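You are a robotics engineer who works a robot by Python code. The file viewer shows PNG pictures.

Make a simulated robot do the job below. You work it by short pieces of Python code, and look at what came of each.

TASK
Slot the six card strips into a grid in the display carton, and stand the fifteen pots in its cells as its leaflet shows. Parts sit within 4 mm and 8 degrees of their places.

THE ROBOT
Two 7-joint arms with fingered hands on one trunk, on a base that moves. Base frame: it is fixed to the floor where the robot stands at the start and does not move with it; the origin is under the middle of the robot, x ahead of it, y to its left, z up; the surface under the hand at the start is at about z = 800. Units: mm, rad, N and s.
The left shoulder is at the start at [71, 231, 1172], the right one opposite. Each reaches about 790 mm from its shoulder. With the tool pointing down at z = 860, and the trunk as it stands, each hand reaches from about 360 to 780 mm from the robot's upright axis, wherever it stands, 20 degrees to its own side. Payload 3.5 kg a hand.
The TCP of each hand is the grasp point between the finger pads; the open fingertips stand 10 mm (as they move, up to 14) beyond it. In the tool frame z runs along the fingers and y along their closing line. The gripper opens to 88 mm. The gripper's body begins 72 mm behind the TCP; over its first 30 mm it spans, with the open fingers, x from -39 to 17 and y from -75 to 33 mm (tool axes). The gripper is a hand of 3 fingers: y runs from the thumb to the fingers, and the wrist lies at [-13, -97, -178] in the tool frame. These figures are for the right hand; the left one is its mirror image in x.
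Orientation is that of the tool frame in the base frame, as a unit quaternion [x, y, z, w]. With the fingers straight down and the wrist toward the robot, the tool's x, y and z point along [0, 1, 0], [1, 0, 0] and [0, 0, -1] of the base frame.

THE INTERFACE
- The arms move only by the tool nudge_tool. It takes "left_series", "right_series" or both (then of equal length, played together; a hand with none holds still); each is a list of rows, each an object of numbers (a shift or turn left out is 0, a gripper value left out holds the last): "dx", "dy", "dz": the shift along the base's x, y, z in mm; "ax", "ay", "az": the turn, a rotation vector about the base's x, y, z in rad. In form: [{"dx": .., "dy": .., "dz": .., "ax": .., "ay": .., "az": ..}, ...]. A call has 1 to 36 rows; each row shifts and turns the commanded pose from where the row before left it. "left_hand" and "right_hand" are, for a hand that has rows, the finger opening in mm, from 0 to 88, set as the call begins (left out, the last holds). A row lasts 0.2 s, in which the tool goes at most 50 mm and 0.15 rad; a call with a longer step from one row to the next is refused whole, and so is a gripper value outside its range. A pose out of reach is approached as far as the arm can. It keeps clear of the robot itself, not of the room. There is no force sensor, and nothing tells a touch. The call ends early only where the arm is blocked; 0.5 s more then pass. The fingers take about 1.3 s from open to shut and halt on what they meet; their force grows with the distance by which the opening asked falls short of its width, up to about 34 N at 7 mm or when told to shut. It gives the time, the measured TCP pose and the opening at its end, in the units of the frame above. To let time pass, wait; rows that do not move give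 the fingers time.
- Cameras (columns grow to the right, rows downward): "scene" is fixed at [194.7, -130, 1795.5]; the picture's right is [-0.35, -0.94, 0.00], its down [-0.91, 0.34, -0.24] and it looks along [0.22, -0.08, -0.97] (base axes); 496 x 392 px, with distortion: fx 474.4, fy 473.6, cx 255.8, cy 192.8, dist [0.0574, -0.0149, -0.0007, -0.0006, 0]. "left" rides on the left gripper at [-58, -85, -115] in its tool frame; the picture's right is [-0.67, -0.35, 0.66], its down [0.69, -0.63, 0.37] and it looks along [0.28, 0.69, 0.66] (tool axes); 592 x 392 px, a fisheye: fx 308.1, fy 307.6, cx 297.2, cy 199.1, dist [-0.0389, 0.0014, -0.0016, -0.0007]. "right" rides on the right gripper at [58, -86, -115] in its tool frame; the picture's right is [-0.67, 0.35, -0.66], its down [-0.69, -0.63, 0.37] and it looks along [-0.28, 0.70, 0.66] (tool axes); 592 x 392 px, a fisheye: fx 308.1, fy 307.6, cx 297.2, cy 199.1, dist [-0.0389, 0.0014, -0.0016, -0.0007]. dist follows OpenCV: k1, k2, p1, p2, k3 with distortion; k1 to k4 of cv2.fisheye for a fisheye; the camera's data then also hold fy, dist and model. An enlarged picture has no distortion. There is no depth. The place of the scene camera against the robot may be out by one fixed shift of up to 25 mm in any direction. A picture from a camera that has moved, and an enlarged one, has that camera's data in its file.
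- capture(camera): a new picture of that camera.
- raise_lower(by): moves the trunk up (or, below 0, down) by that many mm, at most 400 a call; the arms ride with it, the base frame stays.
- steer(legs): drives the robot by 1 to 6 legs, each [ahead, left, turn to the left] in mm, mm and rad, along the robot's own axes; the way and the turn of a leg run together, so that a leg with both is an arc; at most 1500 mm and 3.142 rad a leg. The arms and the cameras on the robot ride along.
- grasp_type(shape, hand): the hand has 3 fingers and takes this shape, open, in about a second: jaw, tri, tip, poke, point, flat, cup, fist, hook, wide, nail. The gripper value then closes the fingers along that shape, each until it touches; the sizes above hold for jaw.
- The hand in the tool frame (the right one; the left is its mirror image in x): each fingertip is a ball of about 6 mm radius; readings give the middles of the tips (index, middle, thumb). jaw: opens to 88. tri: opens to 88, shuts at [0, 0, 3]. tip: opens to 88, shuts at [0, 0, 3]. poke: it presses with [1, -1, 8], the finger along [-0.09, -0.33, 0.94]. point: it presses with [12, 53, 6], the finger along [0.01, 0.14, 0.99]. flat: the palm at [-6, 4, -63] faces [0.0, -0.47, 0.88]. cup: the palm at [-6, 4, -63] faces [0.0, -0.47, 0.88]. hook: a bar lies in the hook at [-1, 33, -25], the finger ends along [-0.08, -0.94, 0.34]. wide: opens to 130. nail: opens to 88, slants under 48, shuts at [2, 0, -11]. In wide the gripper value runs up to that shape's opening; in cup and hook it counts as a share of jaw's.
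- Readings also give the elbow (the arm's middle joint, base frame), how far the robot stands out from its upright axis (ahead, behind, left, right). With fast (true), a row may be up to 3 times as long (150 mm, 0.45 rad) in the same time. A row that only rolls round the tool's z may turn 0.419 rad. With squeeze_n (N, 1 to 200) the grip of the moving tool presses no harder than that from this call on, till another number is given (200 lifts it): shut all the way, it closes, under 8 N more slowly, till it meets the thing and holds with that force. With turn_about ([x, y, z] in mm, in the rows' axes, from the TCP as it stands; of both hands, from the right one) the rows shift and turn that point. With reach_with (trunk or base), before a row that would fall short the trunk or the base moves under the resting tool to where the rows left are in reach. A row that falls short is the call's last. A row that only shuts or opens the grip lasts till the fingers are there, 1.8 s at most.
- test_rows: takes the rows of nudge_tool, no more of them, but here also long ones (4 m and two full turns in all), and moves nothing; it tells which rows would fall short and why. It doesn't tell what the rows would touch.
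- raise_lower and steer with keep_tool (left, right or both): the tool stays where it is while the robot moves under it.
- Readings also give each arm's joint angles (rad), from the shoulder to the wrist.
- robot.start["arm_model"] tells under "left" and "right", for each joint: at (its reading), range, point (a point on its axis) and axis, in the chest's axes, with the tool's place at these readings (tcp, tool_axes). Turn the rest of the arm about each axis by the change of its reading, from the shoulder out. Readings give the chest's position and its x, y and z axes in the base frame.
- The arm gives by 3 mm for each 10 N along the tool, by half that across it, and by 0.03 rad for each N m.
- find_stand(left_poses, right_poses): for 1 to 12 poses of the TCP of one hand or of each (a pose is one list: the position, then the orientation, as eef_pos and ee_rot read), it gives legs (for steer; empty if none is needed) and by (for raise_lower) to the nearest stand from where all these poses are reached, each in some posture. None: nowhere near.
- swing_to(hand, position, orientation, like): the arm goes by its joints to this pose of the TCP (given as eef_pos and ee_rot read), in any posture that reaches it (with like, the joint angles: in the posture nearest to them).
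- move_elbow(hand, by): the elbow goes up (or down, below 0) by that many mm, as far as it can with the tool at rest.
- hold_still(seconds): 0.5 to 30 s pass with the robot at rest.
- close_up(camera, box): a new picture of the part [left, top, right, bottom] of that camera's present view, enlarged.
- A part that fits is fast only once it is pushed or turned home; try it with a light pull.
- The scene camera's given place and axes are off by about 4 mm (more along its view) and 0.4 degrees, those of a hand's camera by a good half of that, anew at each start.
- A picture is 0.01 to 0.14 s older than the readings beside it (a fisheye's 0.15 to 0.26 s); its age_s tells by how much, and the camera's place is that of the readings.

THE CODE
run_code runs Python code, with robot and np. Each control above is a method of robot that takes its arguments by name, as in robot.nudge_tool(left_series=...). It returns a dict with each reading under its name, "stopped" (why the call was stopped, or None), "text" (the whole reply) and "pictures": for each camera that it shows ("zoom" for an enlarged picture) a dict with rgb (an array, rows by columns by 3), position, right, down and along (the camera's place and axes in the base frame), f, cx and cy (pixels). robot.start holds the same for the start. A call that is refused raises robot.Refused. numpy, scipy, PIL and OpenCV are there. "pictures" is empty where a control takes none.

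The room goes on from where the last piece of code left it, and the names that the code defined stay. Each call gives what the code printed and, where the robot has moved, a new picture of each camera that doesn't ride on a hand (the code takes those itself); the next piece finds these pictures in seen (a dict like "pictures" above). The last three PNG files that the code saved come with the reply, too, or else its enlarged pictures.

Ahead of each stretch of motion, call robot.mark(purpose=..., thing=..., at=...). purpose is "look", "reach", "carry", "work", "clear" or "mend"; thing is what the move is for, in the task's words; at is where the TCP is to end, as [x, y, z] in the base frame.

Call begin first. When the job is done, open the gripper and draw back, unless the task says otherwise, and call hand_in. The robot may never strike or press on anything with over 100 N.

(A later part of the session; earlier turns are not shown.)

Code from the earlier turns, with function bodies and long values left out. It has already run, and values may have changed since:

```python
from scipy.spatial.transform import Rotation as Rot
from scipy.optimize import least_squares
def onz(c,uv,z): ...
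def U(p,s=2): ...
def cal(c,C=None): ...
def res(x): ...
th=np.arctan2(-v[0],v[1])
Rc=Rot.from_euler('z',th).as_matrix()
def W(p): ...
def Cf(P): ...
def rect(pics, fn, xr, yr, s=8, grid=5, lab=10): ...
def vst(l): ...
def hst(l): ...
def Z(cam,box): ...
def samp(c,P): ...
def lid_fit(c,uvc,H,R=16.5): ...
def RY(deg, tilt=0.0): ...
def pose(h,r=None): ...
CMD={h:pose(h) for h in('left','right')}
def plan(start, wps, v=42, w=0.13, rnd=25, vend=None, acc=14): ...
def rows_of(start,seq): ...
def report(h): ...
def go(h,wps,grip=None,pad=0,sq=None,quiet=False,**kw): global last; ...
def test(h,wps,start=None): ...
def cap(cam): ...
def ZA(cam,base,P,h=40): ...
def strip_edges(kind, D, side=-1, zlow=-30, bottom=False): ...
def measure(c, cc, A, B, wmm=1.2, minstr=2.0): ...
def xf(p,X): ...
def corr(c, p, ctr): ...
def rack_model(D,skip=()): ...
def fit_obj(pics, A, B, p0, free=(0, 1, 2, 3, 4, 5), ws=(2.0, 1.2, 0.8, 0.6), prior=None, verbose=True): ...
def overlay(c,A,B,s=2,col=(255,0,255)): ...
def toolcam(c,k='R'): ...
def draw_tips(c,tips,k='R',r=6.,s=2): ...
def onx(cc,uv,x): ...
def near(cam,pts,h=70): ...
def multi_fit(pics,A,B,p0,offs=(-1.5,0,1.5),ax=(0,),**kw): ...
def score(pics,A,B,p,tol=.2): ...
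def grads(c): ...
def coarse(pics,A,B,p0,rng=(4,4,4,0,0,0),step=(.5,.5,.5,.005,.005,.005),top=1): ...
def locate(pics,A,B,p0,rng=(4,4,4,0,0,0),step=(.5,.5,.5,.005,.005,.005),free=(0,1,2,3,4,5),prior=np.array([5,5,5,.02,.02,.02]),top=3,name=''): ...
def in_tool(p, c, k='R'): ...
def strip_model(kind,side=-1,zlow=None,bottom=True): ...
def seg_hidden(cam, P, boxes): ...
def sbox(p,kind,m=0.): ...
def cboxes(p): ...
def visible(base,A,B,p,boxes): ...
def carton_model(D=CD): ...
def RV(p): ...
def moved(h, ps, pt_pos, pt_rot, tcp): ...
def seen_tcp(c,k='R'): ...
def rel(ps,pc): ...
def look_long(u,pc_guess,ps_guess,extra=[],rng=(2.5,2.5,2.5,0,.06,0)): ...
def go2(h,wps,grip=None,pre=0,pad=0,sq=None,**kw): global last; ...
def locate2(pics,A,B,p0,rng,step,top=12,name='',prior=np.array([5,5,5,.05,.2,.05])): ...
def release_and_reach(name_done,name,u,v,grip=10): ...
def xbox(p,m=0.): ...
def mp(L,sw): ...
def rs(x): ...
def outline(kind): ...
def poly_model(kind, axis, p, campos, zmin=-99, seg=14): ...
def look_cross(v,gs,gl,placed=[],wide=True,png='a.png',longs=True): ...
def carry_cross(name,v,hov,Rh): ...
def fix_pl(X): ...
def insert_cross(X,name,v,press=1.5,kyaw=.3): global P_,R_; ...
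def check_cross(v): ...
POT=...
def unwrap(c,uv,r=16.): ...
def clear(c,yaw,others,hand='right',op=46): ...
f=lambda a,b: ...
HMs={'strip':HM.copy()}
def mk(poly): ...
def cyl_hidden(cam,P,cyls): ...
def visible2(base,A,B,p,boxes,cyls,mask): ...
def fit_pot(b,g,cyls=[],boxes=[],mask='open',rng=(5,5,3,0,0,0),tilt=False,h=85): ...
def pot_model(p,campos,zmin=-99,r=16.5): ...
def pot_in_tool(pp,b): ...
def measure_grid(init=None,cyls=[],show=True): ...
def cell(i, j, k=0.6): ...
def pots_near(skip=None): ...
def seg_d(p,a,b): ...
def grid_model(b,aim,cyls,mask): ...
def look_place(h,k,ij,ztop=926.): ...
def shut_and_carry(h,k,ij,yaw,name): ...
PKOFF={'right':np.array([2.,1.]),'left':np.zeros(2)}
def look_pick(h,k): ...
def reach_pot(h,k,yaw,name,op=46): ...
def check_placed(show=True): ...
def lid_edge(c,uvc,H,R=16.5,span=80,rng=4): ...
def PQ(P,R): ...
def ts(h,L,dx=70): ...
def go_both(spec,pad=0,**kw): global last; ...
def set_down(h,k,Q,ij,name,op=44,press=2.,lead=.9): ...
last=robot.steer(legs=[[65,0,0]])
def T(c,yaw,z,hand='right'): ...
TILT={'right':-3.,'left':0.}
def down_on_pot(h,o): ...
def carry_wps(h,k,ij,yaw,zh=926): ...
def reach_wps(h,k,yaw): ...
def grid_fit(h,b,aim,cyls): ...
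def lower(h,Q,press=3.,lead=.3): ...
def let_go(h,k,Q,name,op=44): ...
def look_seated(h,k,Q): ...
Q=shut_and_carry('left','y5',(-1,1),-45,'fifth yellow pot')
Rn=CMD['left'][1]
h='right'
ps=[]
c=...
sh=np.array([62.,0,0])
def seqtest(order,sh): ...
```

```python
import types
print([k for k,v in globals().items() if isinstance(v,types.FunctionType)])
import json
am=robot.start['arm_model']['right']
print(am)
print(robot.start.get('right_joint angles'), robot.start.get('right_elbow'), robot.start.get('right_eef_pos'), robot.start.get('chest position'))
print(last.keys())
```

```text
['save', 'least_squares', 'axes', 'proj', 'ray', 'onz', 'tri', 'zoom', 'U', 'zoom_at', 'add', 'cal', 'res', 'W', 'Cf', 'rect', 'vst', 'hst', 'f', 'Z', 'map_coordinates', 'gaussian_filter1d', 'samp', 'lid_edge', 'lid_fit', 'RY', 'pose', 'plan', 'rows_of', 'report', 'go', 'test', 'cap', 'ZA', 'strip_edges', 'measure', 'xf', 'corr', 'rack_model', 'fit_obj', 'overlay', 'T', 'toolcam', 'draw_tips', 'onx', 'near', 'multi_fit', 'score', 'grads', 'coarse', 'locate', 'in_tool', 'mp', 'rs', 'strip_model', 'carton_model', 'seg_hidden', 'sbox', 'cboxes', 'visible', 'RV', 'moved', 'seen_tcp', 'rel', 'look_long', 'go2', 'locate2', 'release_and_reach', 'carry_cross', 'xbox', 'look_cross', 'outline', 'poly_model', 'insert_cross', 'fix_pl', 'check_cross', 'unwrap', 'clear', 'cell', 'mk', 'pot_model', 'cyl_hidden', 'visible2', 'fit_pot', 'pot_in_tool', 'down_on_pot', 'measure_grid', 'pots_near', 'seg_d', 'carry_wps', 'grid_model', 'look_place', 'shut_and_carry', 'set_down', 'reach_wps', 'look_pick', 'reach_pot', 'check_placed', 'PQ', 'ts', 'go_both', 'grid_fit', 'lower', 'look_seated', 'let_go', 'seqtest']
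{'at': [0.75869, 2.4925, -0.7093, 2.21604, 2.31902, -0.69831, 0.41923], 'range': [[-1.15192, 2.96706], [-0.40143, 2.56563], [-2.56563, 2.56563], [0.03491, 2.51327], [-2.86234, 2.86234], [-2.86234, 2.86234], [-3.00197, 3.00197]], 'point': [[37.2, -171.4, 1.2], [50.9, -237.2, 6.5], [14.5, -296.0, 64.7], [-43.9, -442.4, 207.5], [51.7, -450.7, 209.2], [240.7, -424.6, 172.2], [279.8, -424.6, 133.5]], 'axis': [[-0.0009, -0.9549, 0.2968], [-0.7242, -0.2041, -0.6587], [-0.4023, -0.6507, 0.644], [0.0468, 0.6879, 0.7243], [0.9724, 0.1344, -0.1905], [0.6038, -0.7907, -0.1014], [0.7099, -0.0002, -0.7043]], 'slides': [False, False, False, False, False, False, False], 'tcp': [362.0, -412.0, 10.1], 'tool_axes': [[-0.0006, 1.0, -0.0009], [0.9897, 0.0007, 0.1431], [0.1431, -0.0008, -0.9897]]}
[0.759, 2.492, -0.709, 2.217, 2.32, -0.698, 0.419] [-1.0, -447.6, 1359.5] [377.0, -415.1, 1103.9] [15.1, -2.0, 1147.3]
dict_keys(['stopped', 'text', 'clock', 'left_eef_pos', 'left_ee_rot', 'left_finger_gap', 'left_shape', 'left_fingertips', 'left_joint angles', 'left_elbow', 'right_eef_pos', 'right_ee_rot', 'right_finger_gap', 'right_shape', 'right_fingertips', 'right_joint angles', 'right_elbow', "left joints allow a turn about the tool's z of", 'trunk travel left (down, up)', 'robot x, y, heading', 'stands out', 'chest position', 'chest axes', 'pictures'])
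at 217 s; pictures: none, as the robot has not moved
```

```python
AM={k:np.array(v,float) for k,v in am.items() if k!='slides'}
def fk(q,chest=None):
    cp,cA=chest
    Rr=np.eye(3); t=np.zeros(3); el=None
    for i in range(7):
        if i==3: el=Rr@AM['point'][3]+t
        Ri=Rot.from_rotvec(AM['axis'][i]*(q[i]-AM['at'][i])).as_matrix(); p=AM['point'][i]
        t=t+Rr@(p-Ri@p); Rr=Rr@Ri
    p=Rr@AM['tcp']+t; A=Rr@AM['tool_axes'].T
    return cp+cA.T@p, Rot.from_matrix(cA.T@A), cp+cA.T@el
CH=(np.array(last['chest position']),np.array(last['chest axes']))
q0=np.array(last['right_joint angles'])
p,R_,el=fk(q0,CH); print(p,last['right_eef_pos'],np.degrees((R_*pose('right')[1].inv()).as_rotvec()),el,last['right_elbow'])
def ik(P,Rt,q,chest,fix=None,wq=.01):
    lo,hi=AM['range'].T
    def r(x):
        p,R_,el=fk(x,chest); e=[(p-P)/1.,(R_*Rt.inv()).as_rotvec()*300,(x-q)*wq]
        if fix is not None: e.append([(x[fix[0]]-fix[1])*300])
        return np.concatenate(e)
    s=least_squares(r,np.clip(q,lo+1e-3,hi-1e-3),bounds=(lo,hi),max_nfev=60)
    return s.x,np.linalg.norm(s.fun[:6])
def family(P,Rt,chest,n=60,seed=0):
    rg=np.random.default_rng(seed); lo,hi=AM['range'].T; out=[]
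    for _ in range(n):
        x,e=ik(P,Rt,rg.uniform(lo,hi),chest)
        if e<.5: out.append(np.r_[x,fk(x,chest)[2],np.min(np.minimum(x-lo,hi-x))])
    return np.array(sorted(out,key=lambda x:(np.sign(x[5]),x[9])))
np.set_printoptions(linewidth=200)
print(family(*CMD['right'],CH,n=50))
CH0=(CH[0]-[62,0,0],CH[1])
print('cell 0,1 from the first stand'); print(family(T(cell(0,1)[0],45,872),RY(45,-3),CH0,n=50))
```

```text
[ 460.29 -339.93  921.61] [463.6, -341.1, 918.7] [-0.04 -0.22  0.  ] [ 200.4  -477.82 1308.53] [203.6, -478.8, 1310.1]
[[   0.24    0.5     0.49    2.19    1.82   -2.26    0.42  176.73 -392.9   890.87    0.32]
 [   0.16    0.67    0.4     2.19    1.77   -2.      0.36  155.53 -432.94  915.44    0.33]
 [   0.03    1.02    0.25    2.18    1.71   -1.52    0.29  127.39 -500.06  991.39    0.34]
 [   0.01    1.08    0.23    2.18    1.71   -1.43    0.27  124.82 -509.23 1007.95    0.34]
 [   1.96    0.05    2.31    2.21   -0.29   -2.14   -1.75  425.37 -151.91 1203.91    0.26]
 [   0.72    1.9    -1.      2.22    1.7    -0.4     0.11  160.81 -526.83 1233.11    0.3 ]
 [   0.72    1.9    -1.      2.22    1.7    -0.4     0.11  160.81 -526.83 1233.11    0.3 ]
 [   0.72    1.9    -1.      2.22    1.7    -0.4     0.11  160.81 -526.83 1233.11    0.3 ]
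 [   1.01    1.91   -1.31    2.22    1.68   -0.39    0.11  161.99 -526.28 1235.36    0.29]
 [   1.78    1.9    -2.11    2.22    1.63   -0.37    0.1   164.5  -524.42 1240.53    0.3 ]
 [   2.12    0.23    2.48    2.2    -0.58   -1.81   -2.04  419.14 -186.75 1264.58    0.09]
 [   2.21    0.36    2.57    2.2    -0.72   -1.61   -2.19  409.37 -214.53 1297.13    0.  ]
 [  -0.45    2.26   -0.02    2.14   -2.73   -0.07   -1.72  203.76 -478.29 1305.63    0.13]
 [  -0.45    2.28   -0.03    2.14   -2.51   -0.08   -1.93  205.85 -475.77 1308.09    0.29]
 [   0.36    0.3     0.62    2.2     2.85    2.68    1.46  211.12 -335.45  873.17    0.01]
 [   0.35    0.3     0.62    2.2     2.86    2.67    1.47  210.51 -336.41  873.31    0.  ]
 [   0.16    0.67    0.4     2.19   -2.69    2.      2.18  154.94 -434.37  916.56    0.17]
 [  -0.      1.13    0.21    2.18   -2.22    1.37    2.63  123.67 -514.84 1019.51    0.34]
 [  -0.02    1.17    0.2     2.17   -2.18    1.32    2.66  122.79 -519.83 1031.05    0.34]
 [  -0.06    1.33    0.14    2.17   -2.06    1.12    2.77  122.62 -533.8  1074.58    0.23]
 [   1.61   -0.17    1.94    2.22    1.08    2.86   -0.37  410.27 -126.49 1091.91    0.  ]
 [   1.63   -0.16    1.96    2.22    1.11    2.81   -0.34  411.52 -126.68 1096.7     0.05]
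 [   1.64   -0.16    1.96    2.22    1.12    2.8    -0.33  411.89 -126.76 1098.2     0.06]
 [  -0.1     1.52    0.06    2.17   -1.92    0.88    2.88  128.55 -541.4  1128.      0.12]
 [   1.86   -0.04    2.2     2.21    1.32    2.34   -0.13  423.85 -138.9  1167.92    0.3 ]
 [  -0.05    1.8    -0.14    2.17   -1.71    0.54    3.    148.14 -534.76 1202.96    0.  ]
 [  -0.05    1.8    -0.14    2.17   -1.71    0.54    3.    148.14 -534.76 1202.96    0.  ]
 [  -0.46    2.13    0.07    2.14   -1.2     0.15    2.86  185.09 -499.66 1280.16    0.14]
 [   2.21    0.36    2.57    2.2     1.46    1.61   -0.01  409.39 -214.66 1297.11    0.  ]
 [  -0.45    2.23   -0.      2.14   -0.23    0.07    1.98  199.1  -483.85 1299.83    0.33]
 [  -0.45    2.26   -0.02    2.14    0.35    0.07    1.42  203.46 -478.67 1305.24    0.3 ]]
cell 0,1 from the first stand
[[   0.38   -0.04   -0.07    2.14    0.97   -2.12    0.44  153.5  -216.36  859.06    0.36]
 [   0.39    0.06   -0.13    2.14    1.01   -2.08    0.52  159.15 -242.84  860.04    0.37]
 [   0.44    0.29   -0.27    2.15    1.08   -1.94    0.68  177.21 -307.49  875.28    0.37]
 [   0.47    0.39   -0.33    2.15    1.09   -1.88    0.74  186.04 -332.32  886.8     0.36]
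 [   0.51    0.5    -0.41    2.15    1.11   -1.79    0.81  197.08 -359.02  903.77    0.36]
 [   0.84    0.94   -0.88    2.17    1.08   -1.35    1.11  253.28 -439.   1020.91    0.34]
 [   0.99    1.02   -1.07    2.18    1.04   -1.23    1.2   268.5  -445.84 1059.83    0.34]
 [   1.14    1.08   -1.25    2.18    0.99   -1.13    1.29  281.48 -446.03 1095.32    0.33]
 [   1.19    1.09   -1.31    2.18    0.98   -1.1     1.32  284.98 -445.09 1105.26    0.33]
 [   1.22    1.09   -1.35    2.18    0.96   -1.08    1.34  287.42 -444.16 1112.3     0.33]
 [   1.67    1.08   -1.89    2.18    0.75   -0.83    1.67  315.34 -412.47 1200.42    0.33]
 [   1.87    1.     -2.13    2.17    0.59   -0.73    1.9   325.72 -383.82 1239.4     0.34]
 [   2.1     0.83   -2.42    2.16    0.29   -0.64    2.35  335.16 -327.42 1287.08    0.15]
 [   2.12    0.8    -2.46    2.16    0.24   -0.64    2.43  335.86 -317.69 1292.93    0.11]
 [   0.42    0.19   -0.2     2.14    2.86    2.01    2.42  168.65 -279.31  866.29    0.  ]
 [   0.39   -0.34    0.11    2.14    2.4     2.19    1.77  142.05 -133.87  874.46    0.06]
 [   0.4    -0.4     0.16    2.14    2.36    2.19    1.7   140.92 -117.4   881.09    0.  ]
 [   0.93    0.99   -0.99    2.17   -2.8     1.28   -2.69  263.03 -444.04 1045.28    0.06]
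 [   1.28    1.1    -1.42    2.18   -2.76    1.04   -2.32  291.78 -441.86 1124.9     0.11]
 [   1.3     1.1    -1.45    2.18   -2.76    1.03   -2.3   293.38 -440.83 1129.67    0.1 ]
 [   1.31    1.11   -1.46    2.18   -2.76    1.02   -2.29  293.92 -440.46 1131.28    0.1 ]
 [   1.45    1.11   -1.63    2.18   -2.77    0.94   -2.15  302.97 -432.1  1159.18    0.09]
 [   1.71    1.07   -1.93    2.18   -2.84    0.81   -1.86  317.47 -407.85 1207.75    0.02]
 [   1.76    1.05   -1.99    2.18   -2.86    0.79   -1.79  320.11 -401.33 1217.37    0.  ]]
at 217 s; pictures: none, as the robot has not moved
```

```python
def swing_sim(qa,qb,chest):
    out=[]
    for s in np.linspace(0,1,11):
        p,R_,el=fk(qa+(qb-qa)*s,chest); z=R_.apply([0,0,1]); ey=R_.apply([0,1,0])@Rc
        out.append(np.r_[Cf(p),np.degrees(np.arccos(-z[2])),np.degrees(np.arctan2(ey[1],ey[0])),el])
    return np.array(out)
for k,y,z in [('g1',45,920),('g2',45,920),('g4',35,920),('g3',35,920)]:
    for j1 in (.6,1.0):
        q,e=ik(T(POT[k],y,z),RY(y,-3),np.array([j1,1.4,-1.,2.1,1.5,-.8,.5]),CH0,fix=(0,j1))
        S_=swing_sim(q0,q,CH0); print(k,j1,q,round(e,2),'elbow',S_[-1,5:]); print('  z',S_[:,2].round(0),'\n  u',S_[:,0].round(0),'\n  v',S_[:,1].round(0),'tilt',S_[:,3].max())
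```

```text
g1 0.6 [ 0.6   1.91 -0.88  2.22  1.72 -0.4   0.09] 0.0 elbow [  96.31 -526.26 1235.51]
  z [922. 929. 935. 938. 939. 938. 935. 931. 927. 923. 920.] 
  u [-9.  1.  8. 13. 15. 15. 14. 10.  6. -0. -8.] 
  v [-194. -207. -218. -227. -234. -237. -236. -232. -224. -212. -198.] tilt 9.3180541616737
g1 1.0 [ 1.    1.92 -1.29  2.23  1.69 -0.39  0.09] 0.0 elbow [  97.4  -525.92 1237.45]
  z [922. 931. 938. 942. 943. 941. 937. 933. 927. 923. 920.] 
  u [-9.  2.  9. 14. 16. 16. 14. 11.  6. -0. -8.] 
  v [-194. -212. -228. -239. -247. -250. -248. -241. -230. -215. -198.] tilt 10.076748933130164
g2 0.6 [ 0.6   1.43 -0.5   1.57  2.03 -1.   -0.2 ] 0.0 elbow [ 160.58 -523.44 1114.03]
  z [922. 940. 956. 964. 966. 962. 952. 941. 930. 922. 920.] 
  u [ -9.  33.  65.  87. 102. 111. 117. 121. 124. 127. 129.] 
  v [-194. -225. -257. -287. -311. -327. -331. -324. -306. -278. -242.] tilt 19.758039809243574
g2 1.0 [ 1.    1.59 -1.12  1.59  2.25 -0.73 -0.39] 0.0 elbow [ 171.81 -520.9  1175.6 ]
  z [922. 939. 951. 957. 956. 949. 938. 928. 920. 917. 920.] 
  u [ -9.  28.  56.  74.  87.  95. 102. 109. 115. 122. 129.] 
  v [-194. -231. -267. -298. -321. -334. -335. -324. -304. -276. -242.] tilt 16.422726682043795
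g4 0.6 [ 0.63  2.2  -1.26  1.99  2.86 -0.39 -1.1 ] 47.23 elbow [  49.78 -500.66 1297.98]
  z [922. 925. 928. 930. 930. 929. 926. 923. 921. 919. 918.] 
  u [ -9.   4.  12.  14.  10.   2.  -8. -20. -30. -38. -42.] 
  v [-194. -226. -259. -290. -319. -343. -362. -374. -381. -382. -380.] tilt 13.920580390100307
g4 1.0 [ 1.02  2.23 -1.62  1.98  2.86 -0.47 -1.15] 24.87 elbow [  20.25 -504.21 1284.89]
  z [922. 929. 936. 941. 943. 943. 940. 936. 930. 926. 923.] 
  u [ -9.   7.  16.  17.  12.   1. -13. -28. -40. -49. -53.] 
  v [-194. -233. -272. -310. -343. -370. -388. -399. -402. -397. -389.] tilt 16.653224998085093
g3 0.6 [ 0.62  2.22 -1.23  2.12  2.86 -0.27 -1.13] 27.91 elbow [  48.76 -498.02 1302.35]
  z [922. 925. 927. 929. 929. 928. 926. 923. 921. 919. 919.] 
  u [ -9.  -1.   3.   4.  -0.  -7. -16. -26. -35. -43. -48.] 
  v [-194. -219. -245. -269. -292. -310. -324. -334. -339. -339. -336.] tilt 10.154987877952516
g3 1.0 [ 1.    2.23 -1.6   2.11  2.86 -0.35 -1.19] 6.06 elbow [  20.61 -503.63 1286.18]
  z [922. 928. 934. 937. 939. 938. 936. 932. 927. 923. 921.] 
  u [ -9.   2.   8.   8.   2.  -7. -19. -32. -43. -51. -56.] 
  v [-194. -226. -259. -289. -316. -338. -352. -360. -360. -355. -345.] tilt 13.087817945434331
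at 217 s; pictures: none, as the robot has not moved
```

```python
S=cap('scene')
for px in [(222,107),(412,80)]:
    print(Cf(onz(cal(S),px,800)) if True else None)
robot.mark(purpose='reach',thing='first green pot',at=list(T(POT['g2'],45,866,'right')))
b0=np.array(last['robot x, y, heading']); before={h:pose(h) for h in CMD}
last=robot.steer(legs=[[-62,0,0]])
b1=np.array(last['robot x, y, heading']); print(b0,b1,last['stopped'])
dR=Rot.from_euler('z',b1[2]-b0[2])
for h in CMD:
    CMD[h]=(dR.apply(CMD[h][0]-np.r_[b0[:2],0])+np.r_[b1[:2],0],dR*CMD[h][1]); report(h)
h='right'
CH=(np.array(last['chest position']),np.array(last['chest axes'])); q0=np.array(last['right_joint angles']); print(CH,q0)
PT=T(POT['g2'],45,900,h)+Rc@np.r_[PKOFF[h],0]
qt,e=ik(PT,RY(45,-3),np.array([.7,1.4,-1.,2.1,1.5,-.8,.5]),CH,fix=(0,.7)); print(qt,e); print(swing_sim(q0,qt,CH).round(0))
```

```text
[[193.39 -14.09 800.  ]]
[[ 185.61 -444.96  800.  ]]
[62.1  1.7  0. ] [-0.8  0.3 -0. ] None
left at [-70.74 223.54 947.7 ] off [0.55 2.47 2.7 ] rot off deg [-0.1  -0.05  0.17] gap 44.7 t 218.4
right at [  -7.93 -195.02  919.8 ] off [-1.3   3.75  1.8 ] rot off deg [ 0.19 -0.14  0.1 ] gap 44.4 t 218.4
(array([  14.3,   -1.4, 1148.7]), array([[ 0.99,  0.  , -0.14],
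       [-0.  ,  1.  ,  0.  ],
       [ 0.14, -0.  ,  0.99]])) [-0.41  2.27 -0.06  2.16  0.49  0.07  1.28]
[ 0.7   1.47 -0.72  1.56  2.07 -0.86 -0.28] 1.354363431831767e-06
[[  -9. -195.  921.    3.   45.  138. -478. 1308.]
 [  32. -229.  939.   10.   40.  121. -491. 1297.]
 [  62. -263.  951.   15.   35.  107. -504. 1282.]
 [  82. -294.  958.   18.   31.   97. -514. 1264.]
 [  96. -318.  956.   18.   27.   93. -523. 1243.]
 [ 105. -333.  949.   17.   25.   93. -530. 1221.]
 [ 112. -336.  937.   15.   25.   99. -534. 1199.]
 [ 117. -327.  924.   12.   27.  110. -536. 1178.]
 [ 122. -308.  911.    8.   31.  125. -535. 1158.]
 [ 127. -278.  903.    4.   37.  144. -530. 1141.]
 [ 131. -241.  900.    3.   45.  167. -523. 1127.]]
at 218 s; pictures: scene
```

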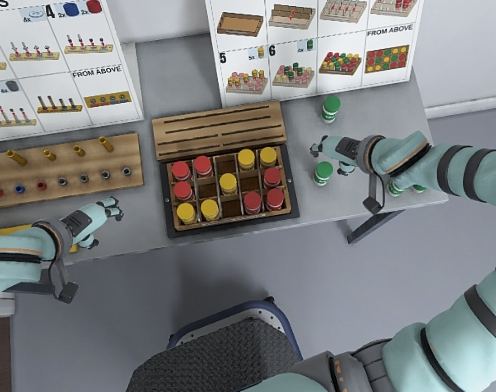

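```python
last=robot.swing_to(hand='right',position=list(PT),orientation=list(RY(45,-3).as_quat()),like=list(qt))
print(last['stopped']); CMD['right']=(PT.copy(),RY(45,-3)); report('right'); print(last['right_joint angles'],last['right_elbow'],last['chest position'])
import time; time.sleep(.3)
o,pp=look_pick('right','g2')
def seqtest2(order):
    wps=[]
    for k,yp,ij in order:
        a=cell(*ij)[0]
        for c,y,z in [(POT[k],yp,916),(POT[k],yp,865),(POT[k],yp,962),(a,45,962),(a,45,872),(a,45,916)]:
            wps.append((T(c,y,z,h),RY(y,TILT[h])))
    return test(h,wps[1:])
for y34 in (35,10):
    print(seqtest2([('g2',45,(1,0)),('g1',45,(0,1)),('g3',y34,(-1,0)),('g4',y34,(0,-1))]))
```

```text
None
right at [ 131.32 -240.15  899.8 ] off [ 0.18  0.41 -0.2 ] rot off deg [ 0.07  0.26 -0.21] gap 44.4 t 220.5
[0.67, 1.475, -0.677, 1.578, 2.061, -0.871, -0.262] [164.3, -522.9, 1127.5] [16.1, -2.6, 1147.2]
pot fit [ 133.13 -239.23  867.31] deg [0.07 0.11 0.  ] inliers 50
 pot [ 133.12 -239.25  867.33] [0.11 0.12] inl 50 / 60
in tool [-0.1   0.92 32.18] shift from the plan [0.62 1.65] [0.67, 1.475, -0.677, 1.578, 2.061, -0.871, -0.262]
every row is in reach
right fingertips at the last pose, as now bent (base frame): [[457.0, -179.0, 914.0], [433.0, -203.0, 956.0], [409.0, -210.0, 912.0]]
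right hand would fall short: row 16 (row 16: joint 1, 2 at its end (1 is at the shoulder); short by 30.0 mm and 0.0 rad; another posture of the arm reaches the last pose; with reach_with the robot looks for a place from which the rows are in reach)
right fingertips at the last pose, as now bent (base frame): [[456.0, -179.0, 914.0], [433.0, -203.0, 956.0], [409.0, -210.0, 912.0]]
at 220 s; pictures: scene, a.png
```

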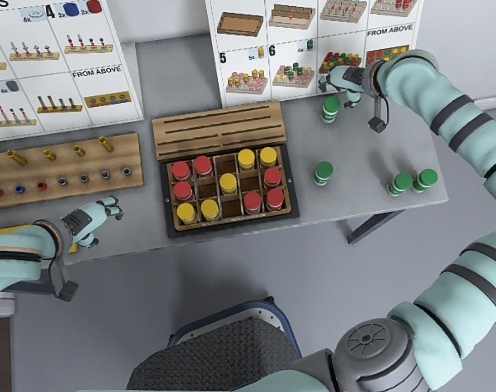

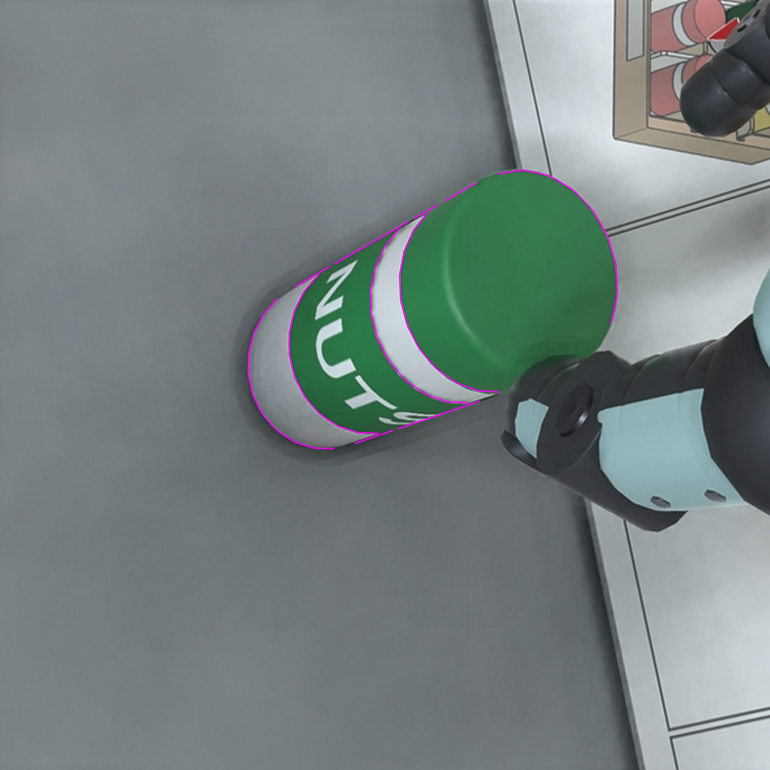

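```python
down_on_pot('right',o)
Q=shut_and_carry('right','g2',(1,0),45,'first green pot')
```

```text
shift [  0.33   2.32 -35.43] z 864.5742695408271
5 rows right at [ 131.76 -238.23  864.8 ] off [0.28 0.01 0.23] rot off deg [0.18 0.22 0.05] gap 44.4 t 221.7
1 rows right at [ 132.13 -238.05  864.  ] off [ 0.66  0.19 -0.57] rot off deg [0.18 0.22 0.05] gap 27.2 t 223.7
16 rows right at [ 40.   -1.2 926.2] off [-0.71  0.34  0.2 ] rot off deg [0.18 0.22 0.05] gap 27.1 t 227.0
[1.0, 1.182, -0.888, 2.133, 1.328, -1.189, 0.955] [[-0.5, 17.3, 3.4], [-6.7, -1.0, -48.6], [-0.3, -21.8, 2.0]]
pot fit [ 44.63  -1.62 931.31] deg [-0.47  0.14  0.  ] inliers 33
 pot [ 44.9   -1.57 930.95] [-0.48  0.25] inl 33 / 40
 grid fit [ 43.11  -1.18 850.27] deg [0.13 0.04 0.05] inliers 217
 foot - aim [ 1.48 -0.99  8.68] grid off [-0.96 -0.3  -0.53] n 162 in tool (array([-2.96,  2.52, -3.41]), array([-0.01, -0.06,  1.  ]))
at 227 s; pictures: scene, a.png
```

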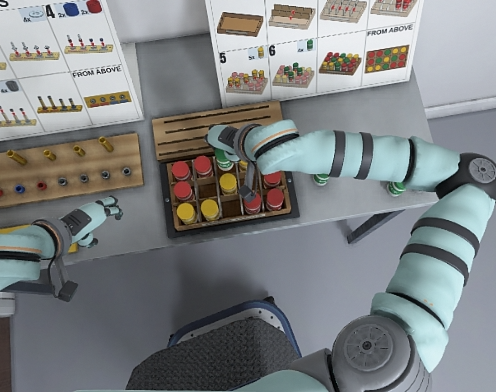

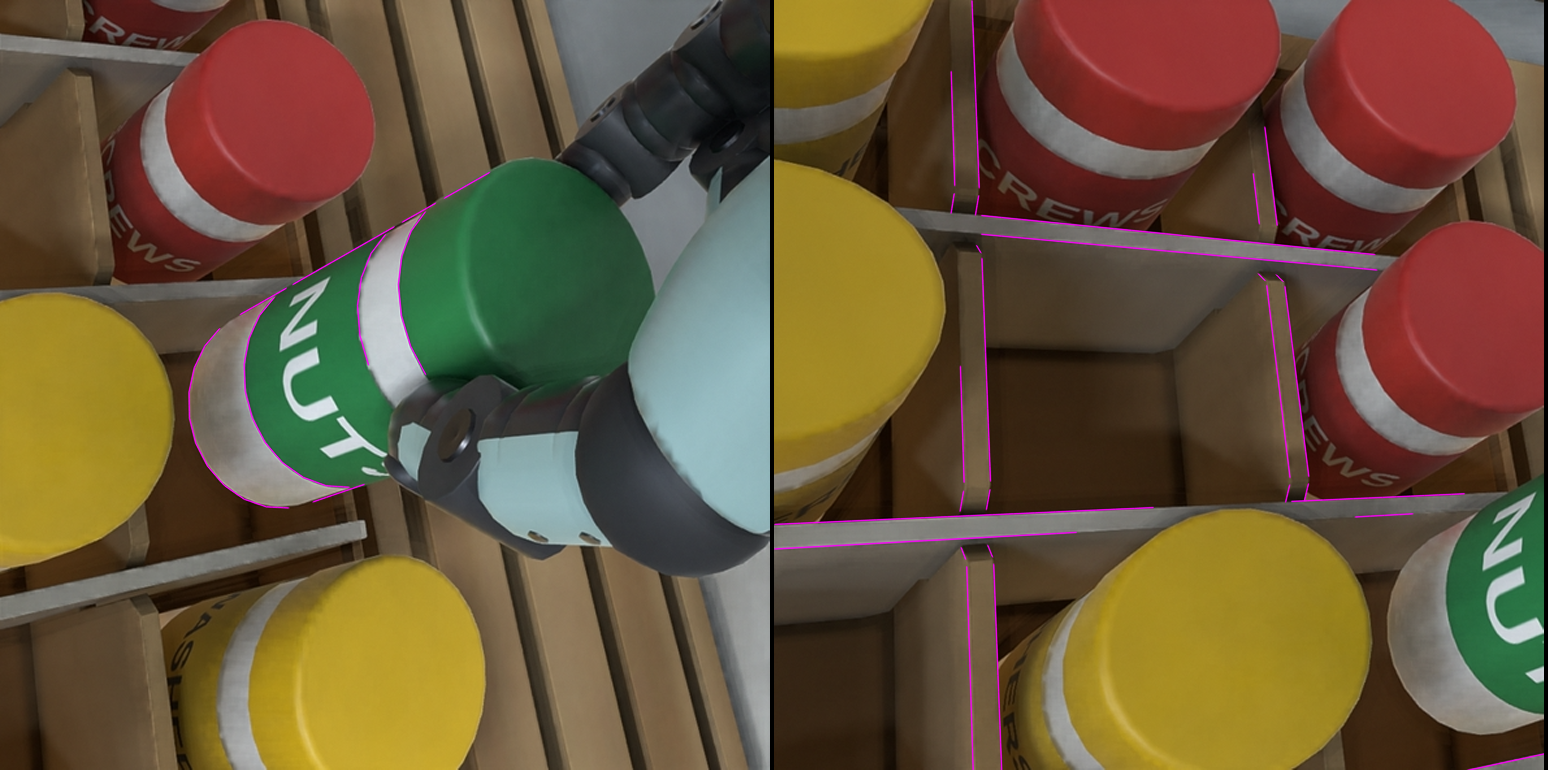

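```python
lower('right',Q,lead=1.1)
e=look_seated('right','g2',Q)
```

```text
9 rows right at [ 39.93   0.22 873.4 ] off [-0.09 -0.02  3.08] rot off deg [0.03 0.15 0.05] gap 26.7 t 228.9
pot fit [ 42.15  -1.23 876.82] deg [-0.48  0.25  0.  ] inliers 2
 pot [ 42.12  -1.24 876.78] [-0.48  0.25] inl 2 / 3
 grid fit [ 42.92  -1.04 849.3 ] deg [ 0.08 -0.14 -0.03] inliers 115
 seated: foot - aim [-1.12 -0.8  -0.51] top - aim [-0.81 -0.2 ] by the hover fit [-0.01  0.27 -1.9 ]
at 229 s; pictures: scene, c.png
```

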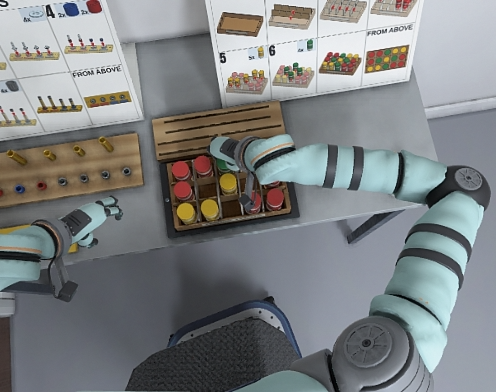

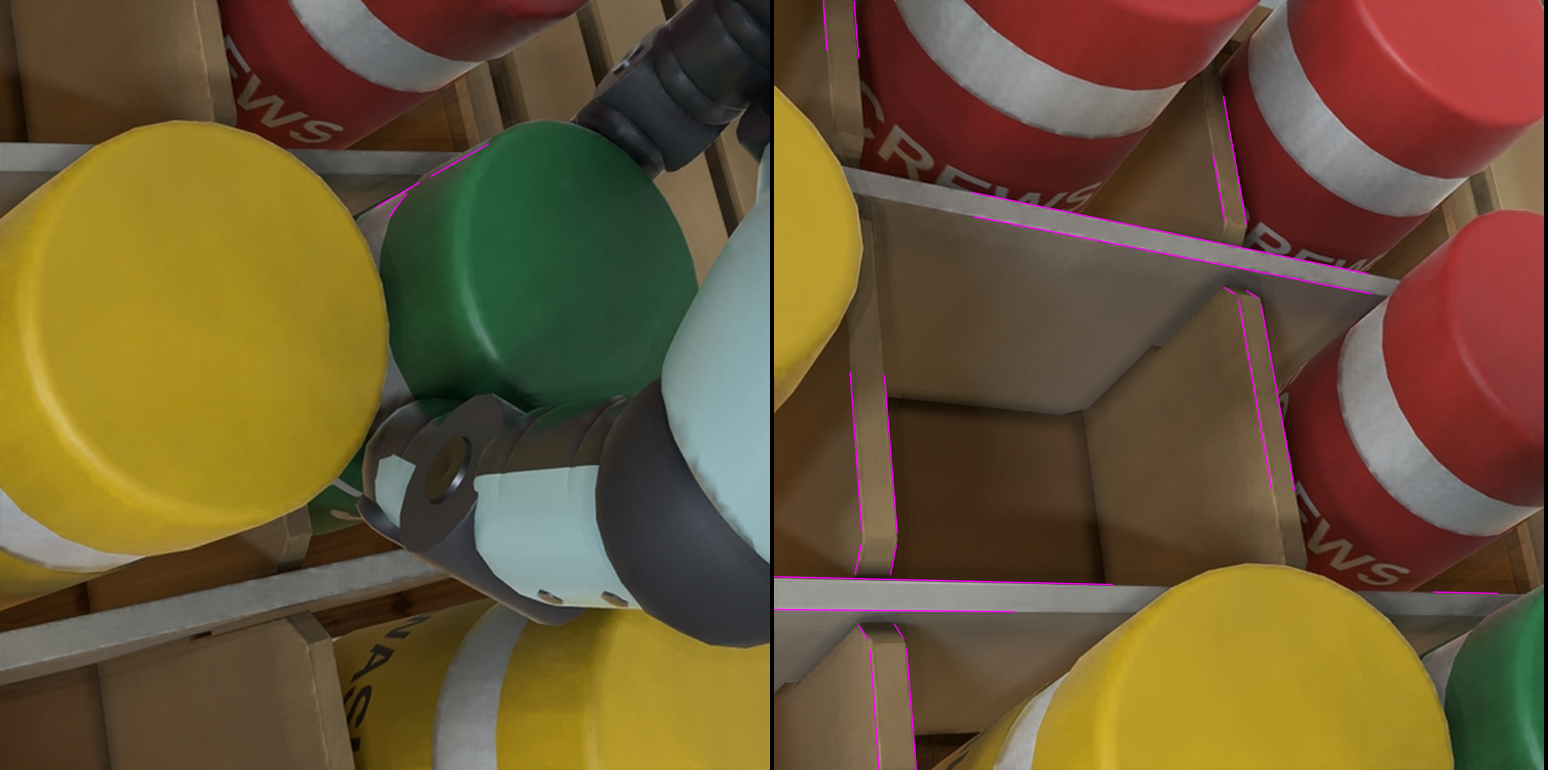

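```python
let_go('right','g2',Q,'first green pot',op=43)
o,pp=reach_pot('right','g1',45,'second green pot',op=43)
check_placed()
```

```text
1 rows right at [ 39.4   -0.19 871.2 ] off [-0.62 -0.43  0.88] rot off deg [0.18 0.22 0.05] gap 42.6 t 230.3
13 rows right at [  -4.94 -197.79  892.9 ] off [ 0.82 -1.03  0.9 ] rot off deg [0.18 0.22 0.05] gap 42.6 t 233.2
pot fit [  -4.04 -196.34  869.26] deg [-0.06  0.15  0.  ] inliers 50
 pot [  -3.99 -196.32  869.21] [-0.08  0.18] inl 51 / 57
in tool [-0.78  1.62 24.41] shift from the plan [0.41 0.78] [0.508, 1.852, -0.834, 2.196, 1.592, -0.38, 0.15]
  r1 (array([-0.89, -0.84]), 33, 0.13)
  r3 (array([-0.05, -0.21]), 33, 0.12)
  r2 (array([-1.27, -2.47]), 33, 0.11)
  r4 (array([1.32, 0.29]), 33, 0.17)
  r5 (array([-0.52,  1.75]), 33, 0.13)
  r6 (array([-2.59,  0.66]), 33, 0.18)
  y3 (array([ 0.99, -1.34]), 33, 0.07)
  y1 (array([-1.9 , -0.62]), 33, 0.08)
  y2 (array([ 0.99, -0.11]), 33, 0.07)
  y4 (array([-0.96,  0.84]), 33, 0.1)
  y5 (array([-1.33, -2.14]), 33, 0.08)
  g2 (array([-0.88, -0.2 ]), 33, 0.11)
at 233 s; pictures: scene, a.png, b.png
```

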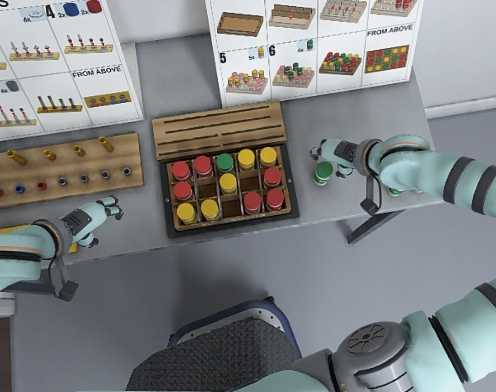

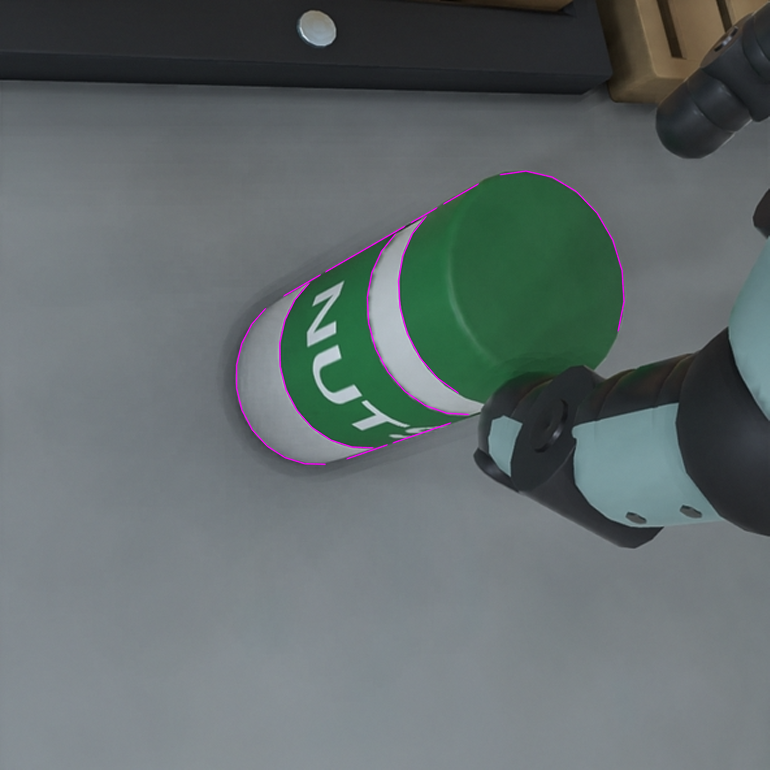

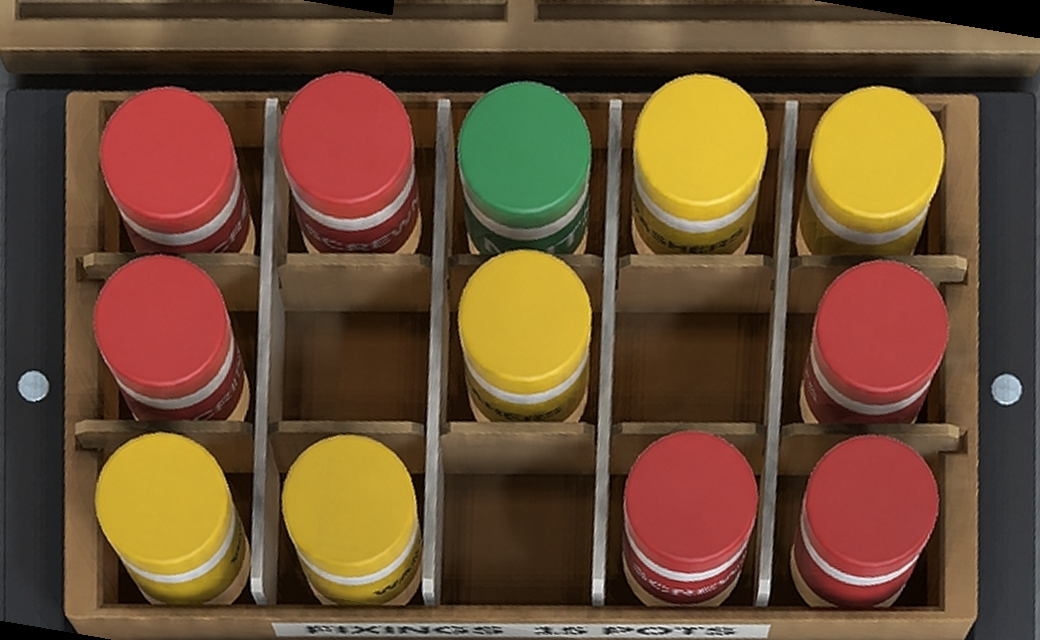

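```python
down_on_pot('right',o)
print(last['right_joint angles'])
def carry_ok(h,k,ij,yaw):
    wps,t=carry_wps(h,k,ij,yaw); seq=plan(CMD[h],wps+[(W([t[0],t[1],870]),wps[-1][1],20)],rnd=16,w=.14)
    tx=robot.test_rows(**{h+'_series':rows_of(CMD[h],seq)})['text']; print(tx); return tx.startswith('every row')
if carry_ok('right','g1',(0,1),45):
    Q=shut_and_carry('right','g1',(0,1),45,'second green pot')
```

```text
shift [  1.02   2.04 -27.63] z 864.3664245074327
5 rows right at [  -4.85 -194.11  866.8 ] off [-0.11  0.61  2.43] rot off deg [0.17 0.22 0.21] gap 42.6 t 234.4
[0.478, 1.77, -0.848, 2.162, 1.438, -0.382, 0.239]
every row is in reach
right fingertips at the last pose, as now bent (base frame): [[474.0, -93.0, 868.0], [450.0, -117.0, 910.0], [428.0, -123.0, 867.0]]
1 rows right at [  -4.83 -194.2   866.6 ] off [-0.09  0.51  2.23] rot off deg [0.03 0.14 0.2 ] gap 27.3 t 235.9
15 rows right at [ -2.45  44.56 925.3 ] off [ 0.72  1.04 -0.7 ] rot off deg [0.03 0.14 0.2 ] gap 26.4 t 239.7
[1.04, 1.052, -0.942, 2.243, 1.237, -1.372, 1.216] [[-0.5, 17.8, 2.5], [-6.8, -1.8, -49.5], [0.0, -21.8, 2.3]]
pot fit [  0.45  43.03 928.44] deg [-0.82 -0.    0.  ] inliers 34
 pot [  0.9   43.15 927.86] [-0.86  0.15] inl 33 / 40
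 grid fit [ -0.15  42.39 848.15] deg [0.2  0.02 0.16] inliers 143
 foot - aim [ 0.85 -0.33  7.71] grid off [-0.34 -1.78 -2.65] n 106 in tool (array([-2.39,  2.01, -2.74]), array([-0.01, -0.06,  1.  ]))
at 240 s; pictures: scene, a.png
```

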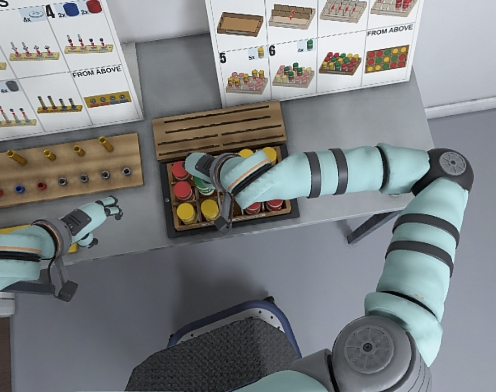

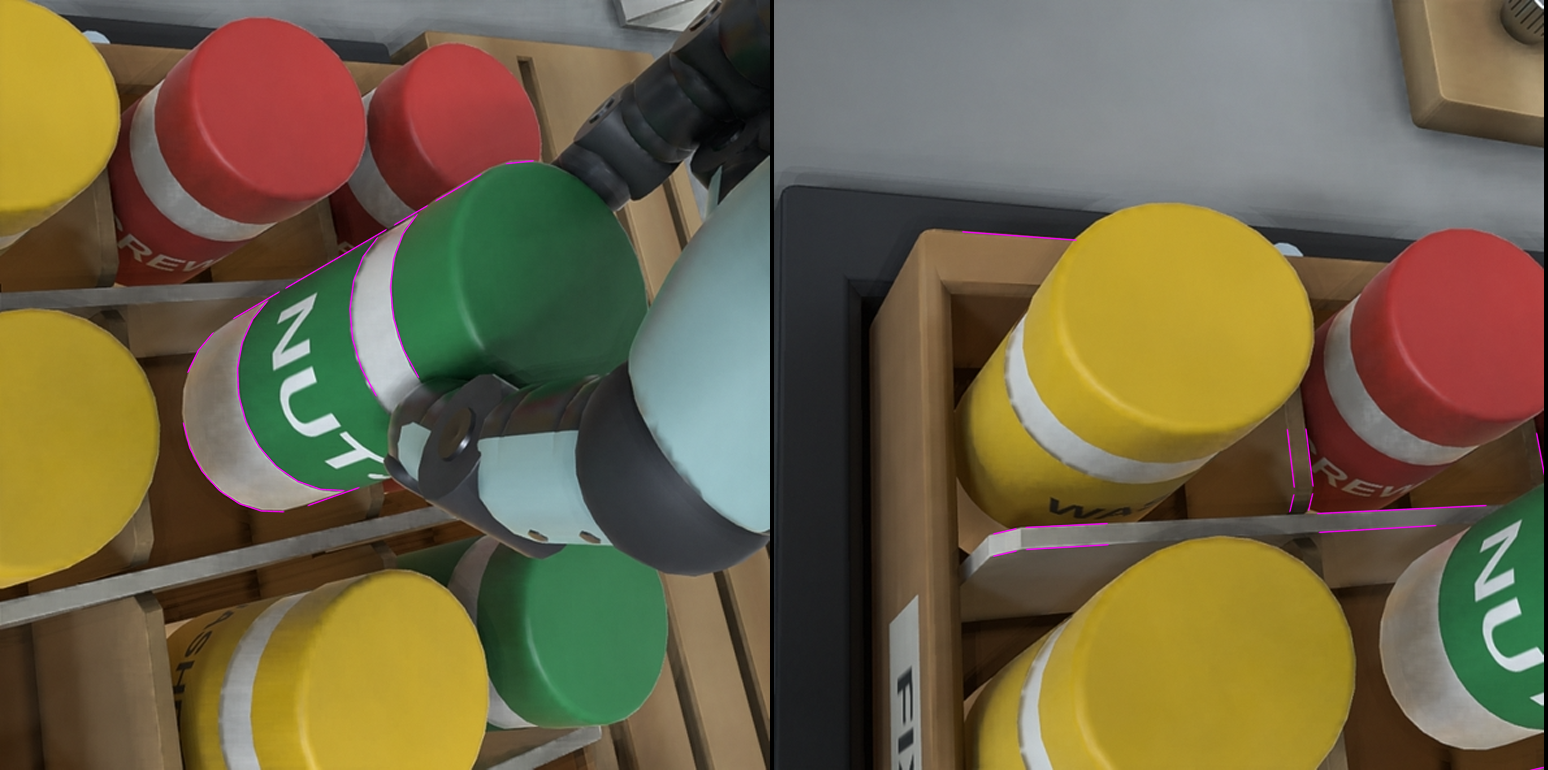

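```python
lower('right',Q,lead=1.1)
e=look_seated('right','g1',Q)
```

```text
9 rows right at [ -2.9   44.27 874.9 ] off [ 0.34 -0.35  3.61] rot off deg [-0.11  0.07  0.2 ] gap 26.2 t 241.6
pot fit [ -1.32  42.85 878.73] deg [-0.86  0.15  0.  ] inliers 2
 pot [  0.25  43.42 876.76] [-0.86  0.16] inl 2 / 4
 grid fit [ -0.81  42.97 849.54] deg [0.14 0.11 0.12] inliers 81
 seated: foot - aim [ 0.87 -0.64 -0.77] top - aim [1.06 0.45] by the hover fit [ 0.08 -0.15 -1.53]
at 242 s; pictures: scene, c.png
```

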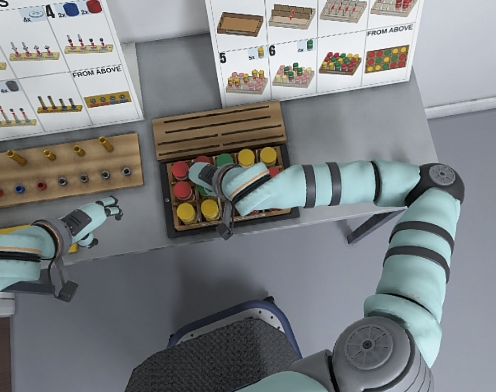

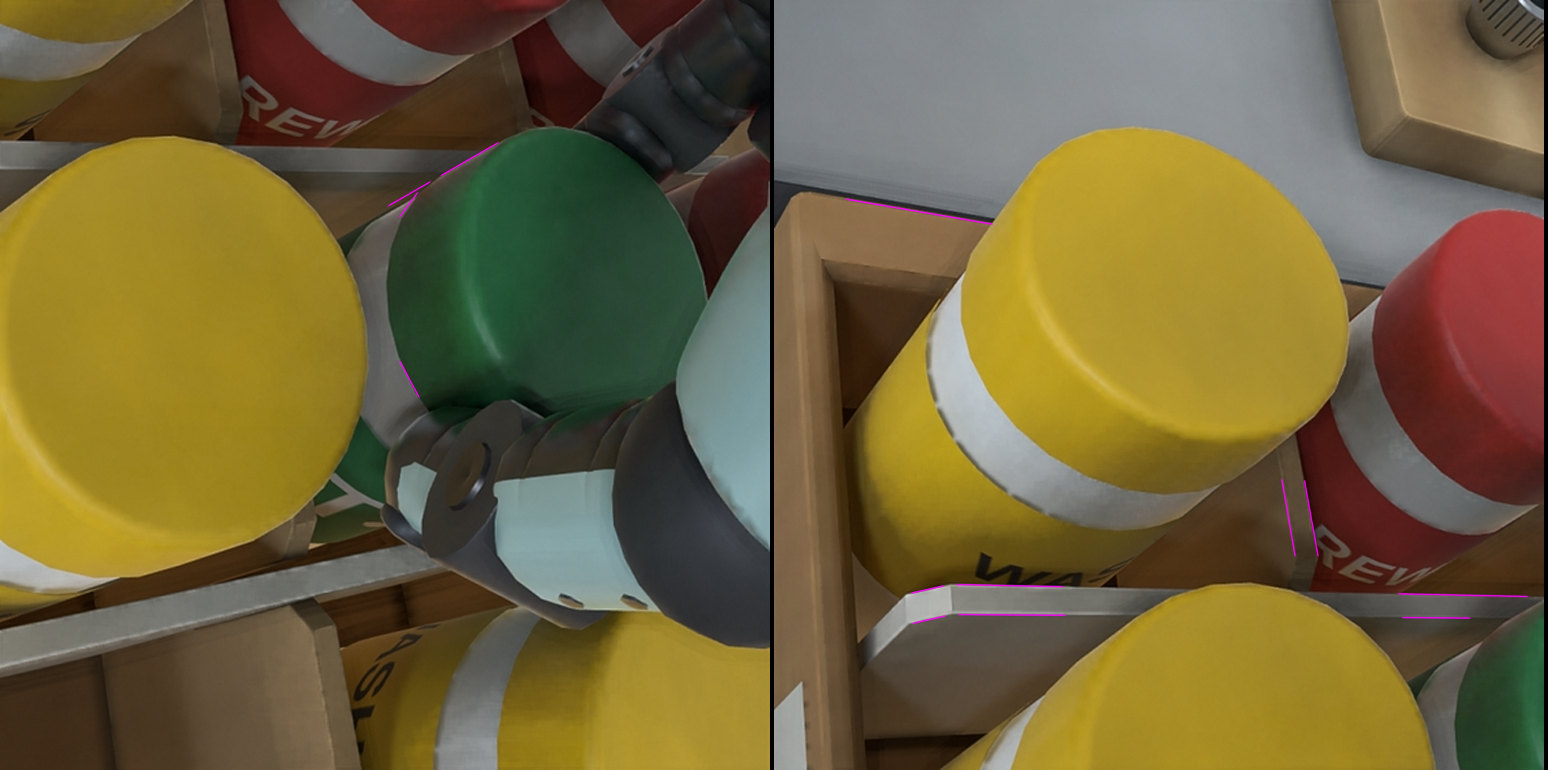

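```python
let_go('right','g1',Q,'second green pot',op=43)
def trip_ok(h,k,yp,ij):
    seq=plan(CMD[h],reach_wps(h,k,yp),rnd=13,acc=12,w=.14); a=cell(*ij)[0]
    more=[(T(POT[k],yp,865),RY(yp,-3),50),(T(POT[k],yp,962),RY(yp,-3),50),(T(a,45,962),RY(45,-3),45),(T(a,45,870),RY(45,-3),50)]
    seq=seq+plan(seq[-1],more,rnd=10,acc=30,w=.14)
    tx=robot.test_rows(**{h+'_series':rows_of(CMD[h],seq)})['text']; print(yp,ij,len(seq),tx.split('\n')[0]); return tx.startswith('every row')
ok={(yp,ij):trip_ok('right','g3',yp,ij) for yp in (25,35,45) for ij in [(0,-1),(-1,0)]}
if ok[(35,(0,-1))]:
    o,pp=reach_pot('right','g3',35,'third green pot',op=43)
    check_placed()
```

```text
1 rows right at [ -3.15  45.54 872.9 ] off [0.09 0.93 1.61] rot off deg [-0.11  0.07  0.2 ] gap 43.0 t 243.1
25 (0, -1) 27 every row is in reach
25 (-1, 0) 28 every row is in reach
35 (0, -1) 27 every row is in reach
35 (-1, 0) 28 every row is in reach
45 (0, -1) 27 every row is in reach
45 (-1, 0) 28 every row is in reach
18 rows right at [ -55.92 -346.66  890.3 ] off [-0.58 -0.37 -1.7 ] rot off deg [-0.03 -0.08  0.23] gap 42.8 t 247.5
pot fit [ -52.7  -346.24  868.37] deg [-0.04  0.26  0.  ] inliers 47
 pot [ -52.65 -346.22  868.31] [-0.06  0.29] inl 46 / 55
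in tool [-2.31  1.81 21.35] shift from the plan [1.35 0.38] [-0.166, 2.316, -0.785, 2.059, 0.97, 0.534, 0.436]
  r1 (array([-0.96, -0.8 ]), 33, 0.17)
  r3 (array([-0.06, -0.22]), 33, 0.09)
  r2 (array([-1.24, -2.39]), 33, 0.09)
  r4 (array([1.29, 0.22]), 33, 0.23)
  r5 (array([-0.55,  1.76]), 33, 0.13)
  r6 (array([-2.7,  0.7]), 33, 0.21)
  y3 (array([ 0.98, -1.31]), 33, 0.07)
  y1 (array([-1.84, -0.55]), 33, 0.09)
  y2 (array([ 1.09, -0.01]), 33, 0.08)
  y4 (array([-0.97,  0.86]), 33, 0.09)
  y5 (array([-1.33, -2.16]), 33, 0.07)
  g2 (array([-0.83, -0.14]), 33, 0.13)
  g1 (array([ 0.53, -1.2 ]), 33, 0.11)
at 247 s; pictures: scene, a.png, b.png
```

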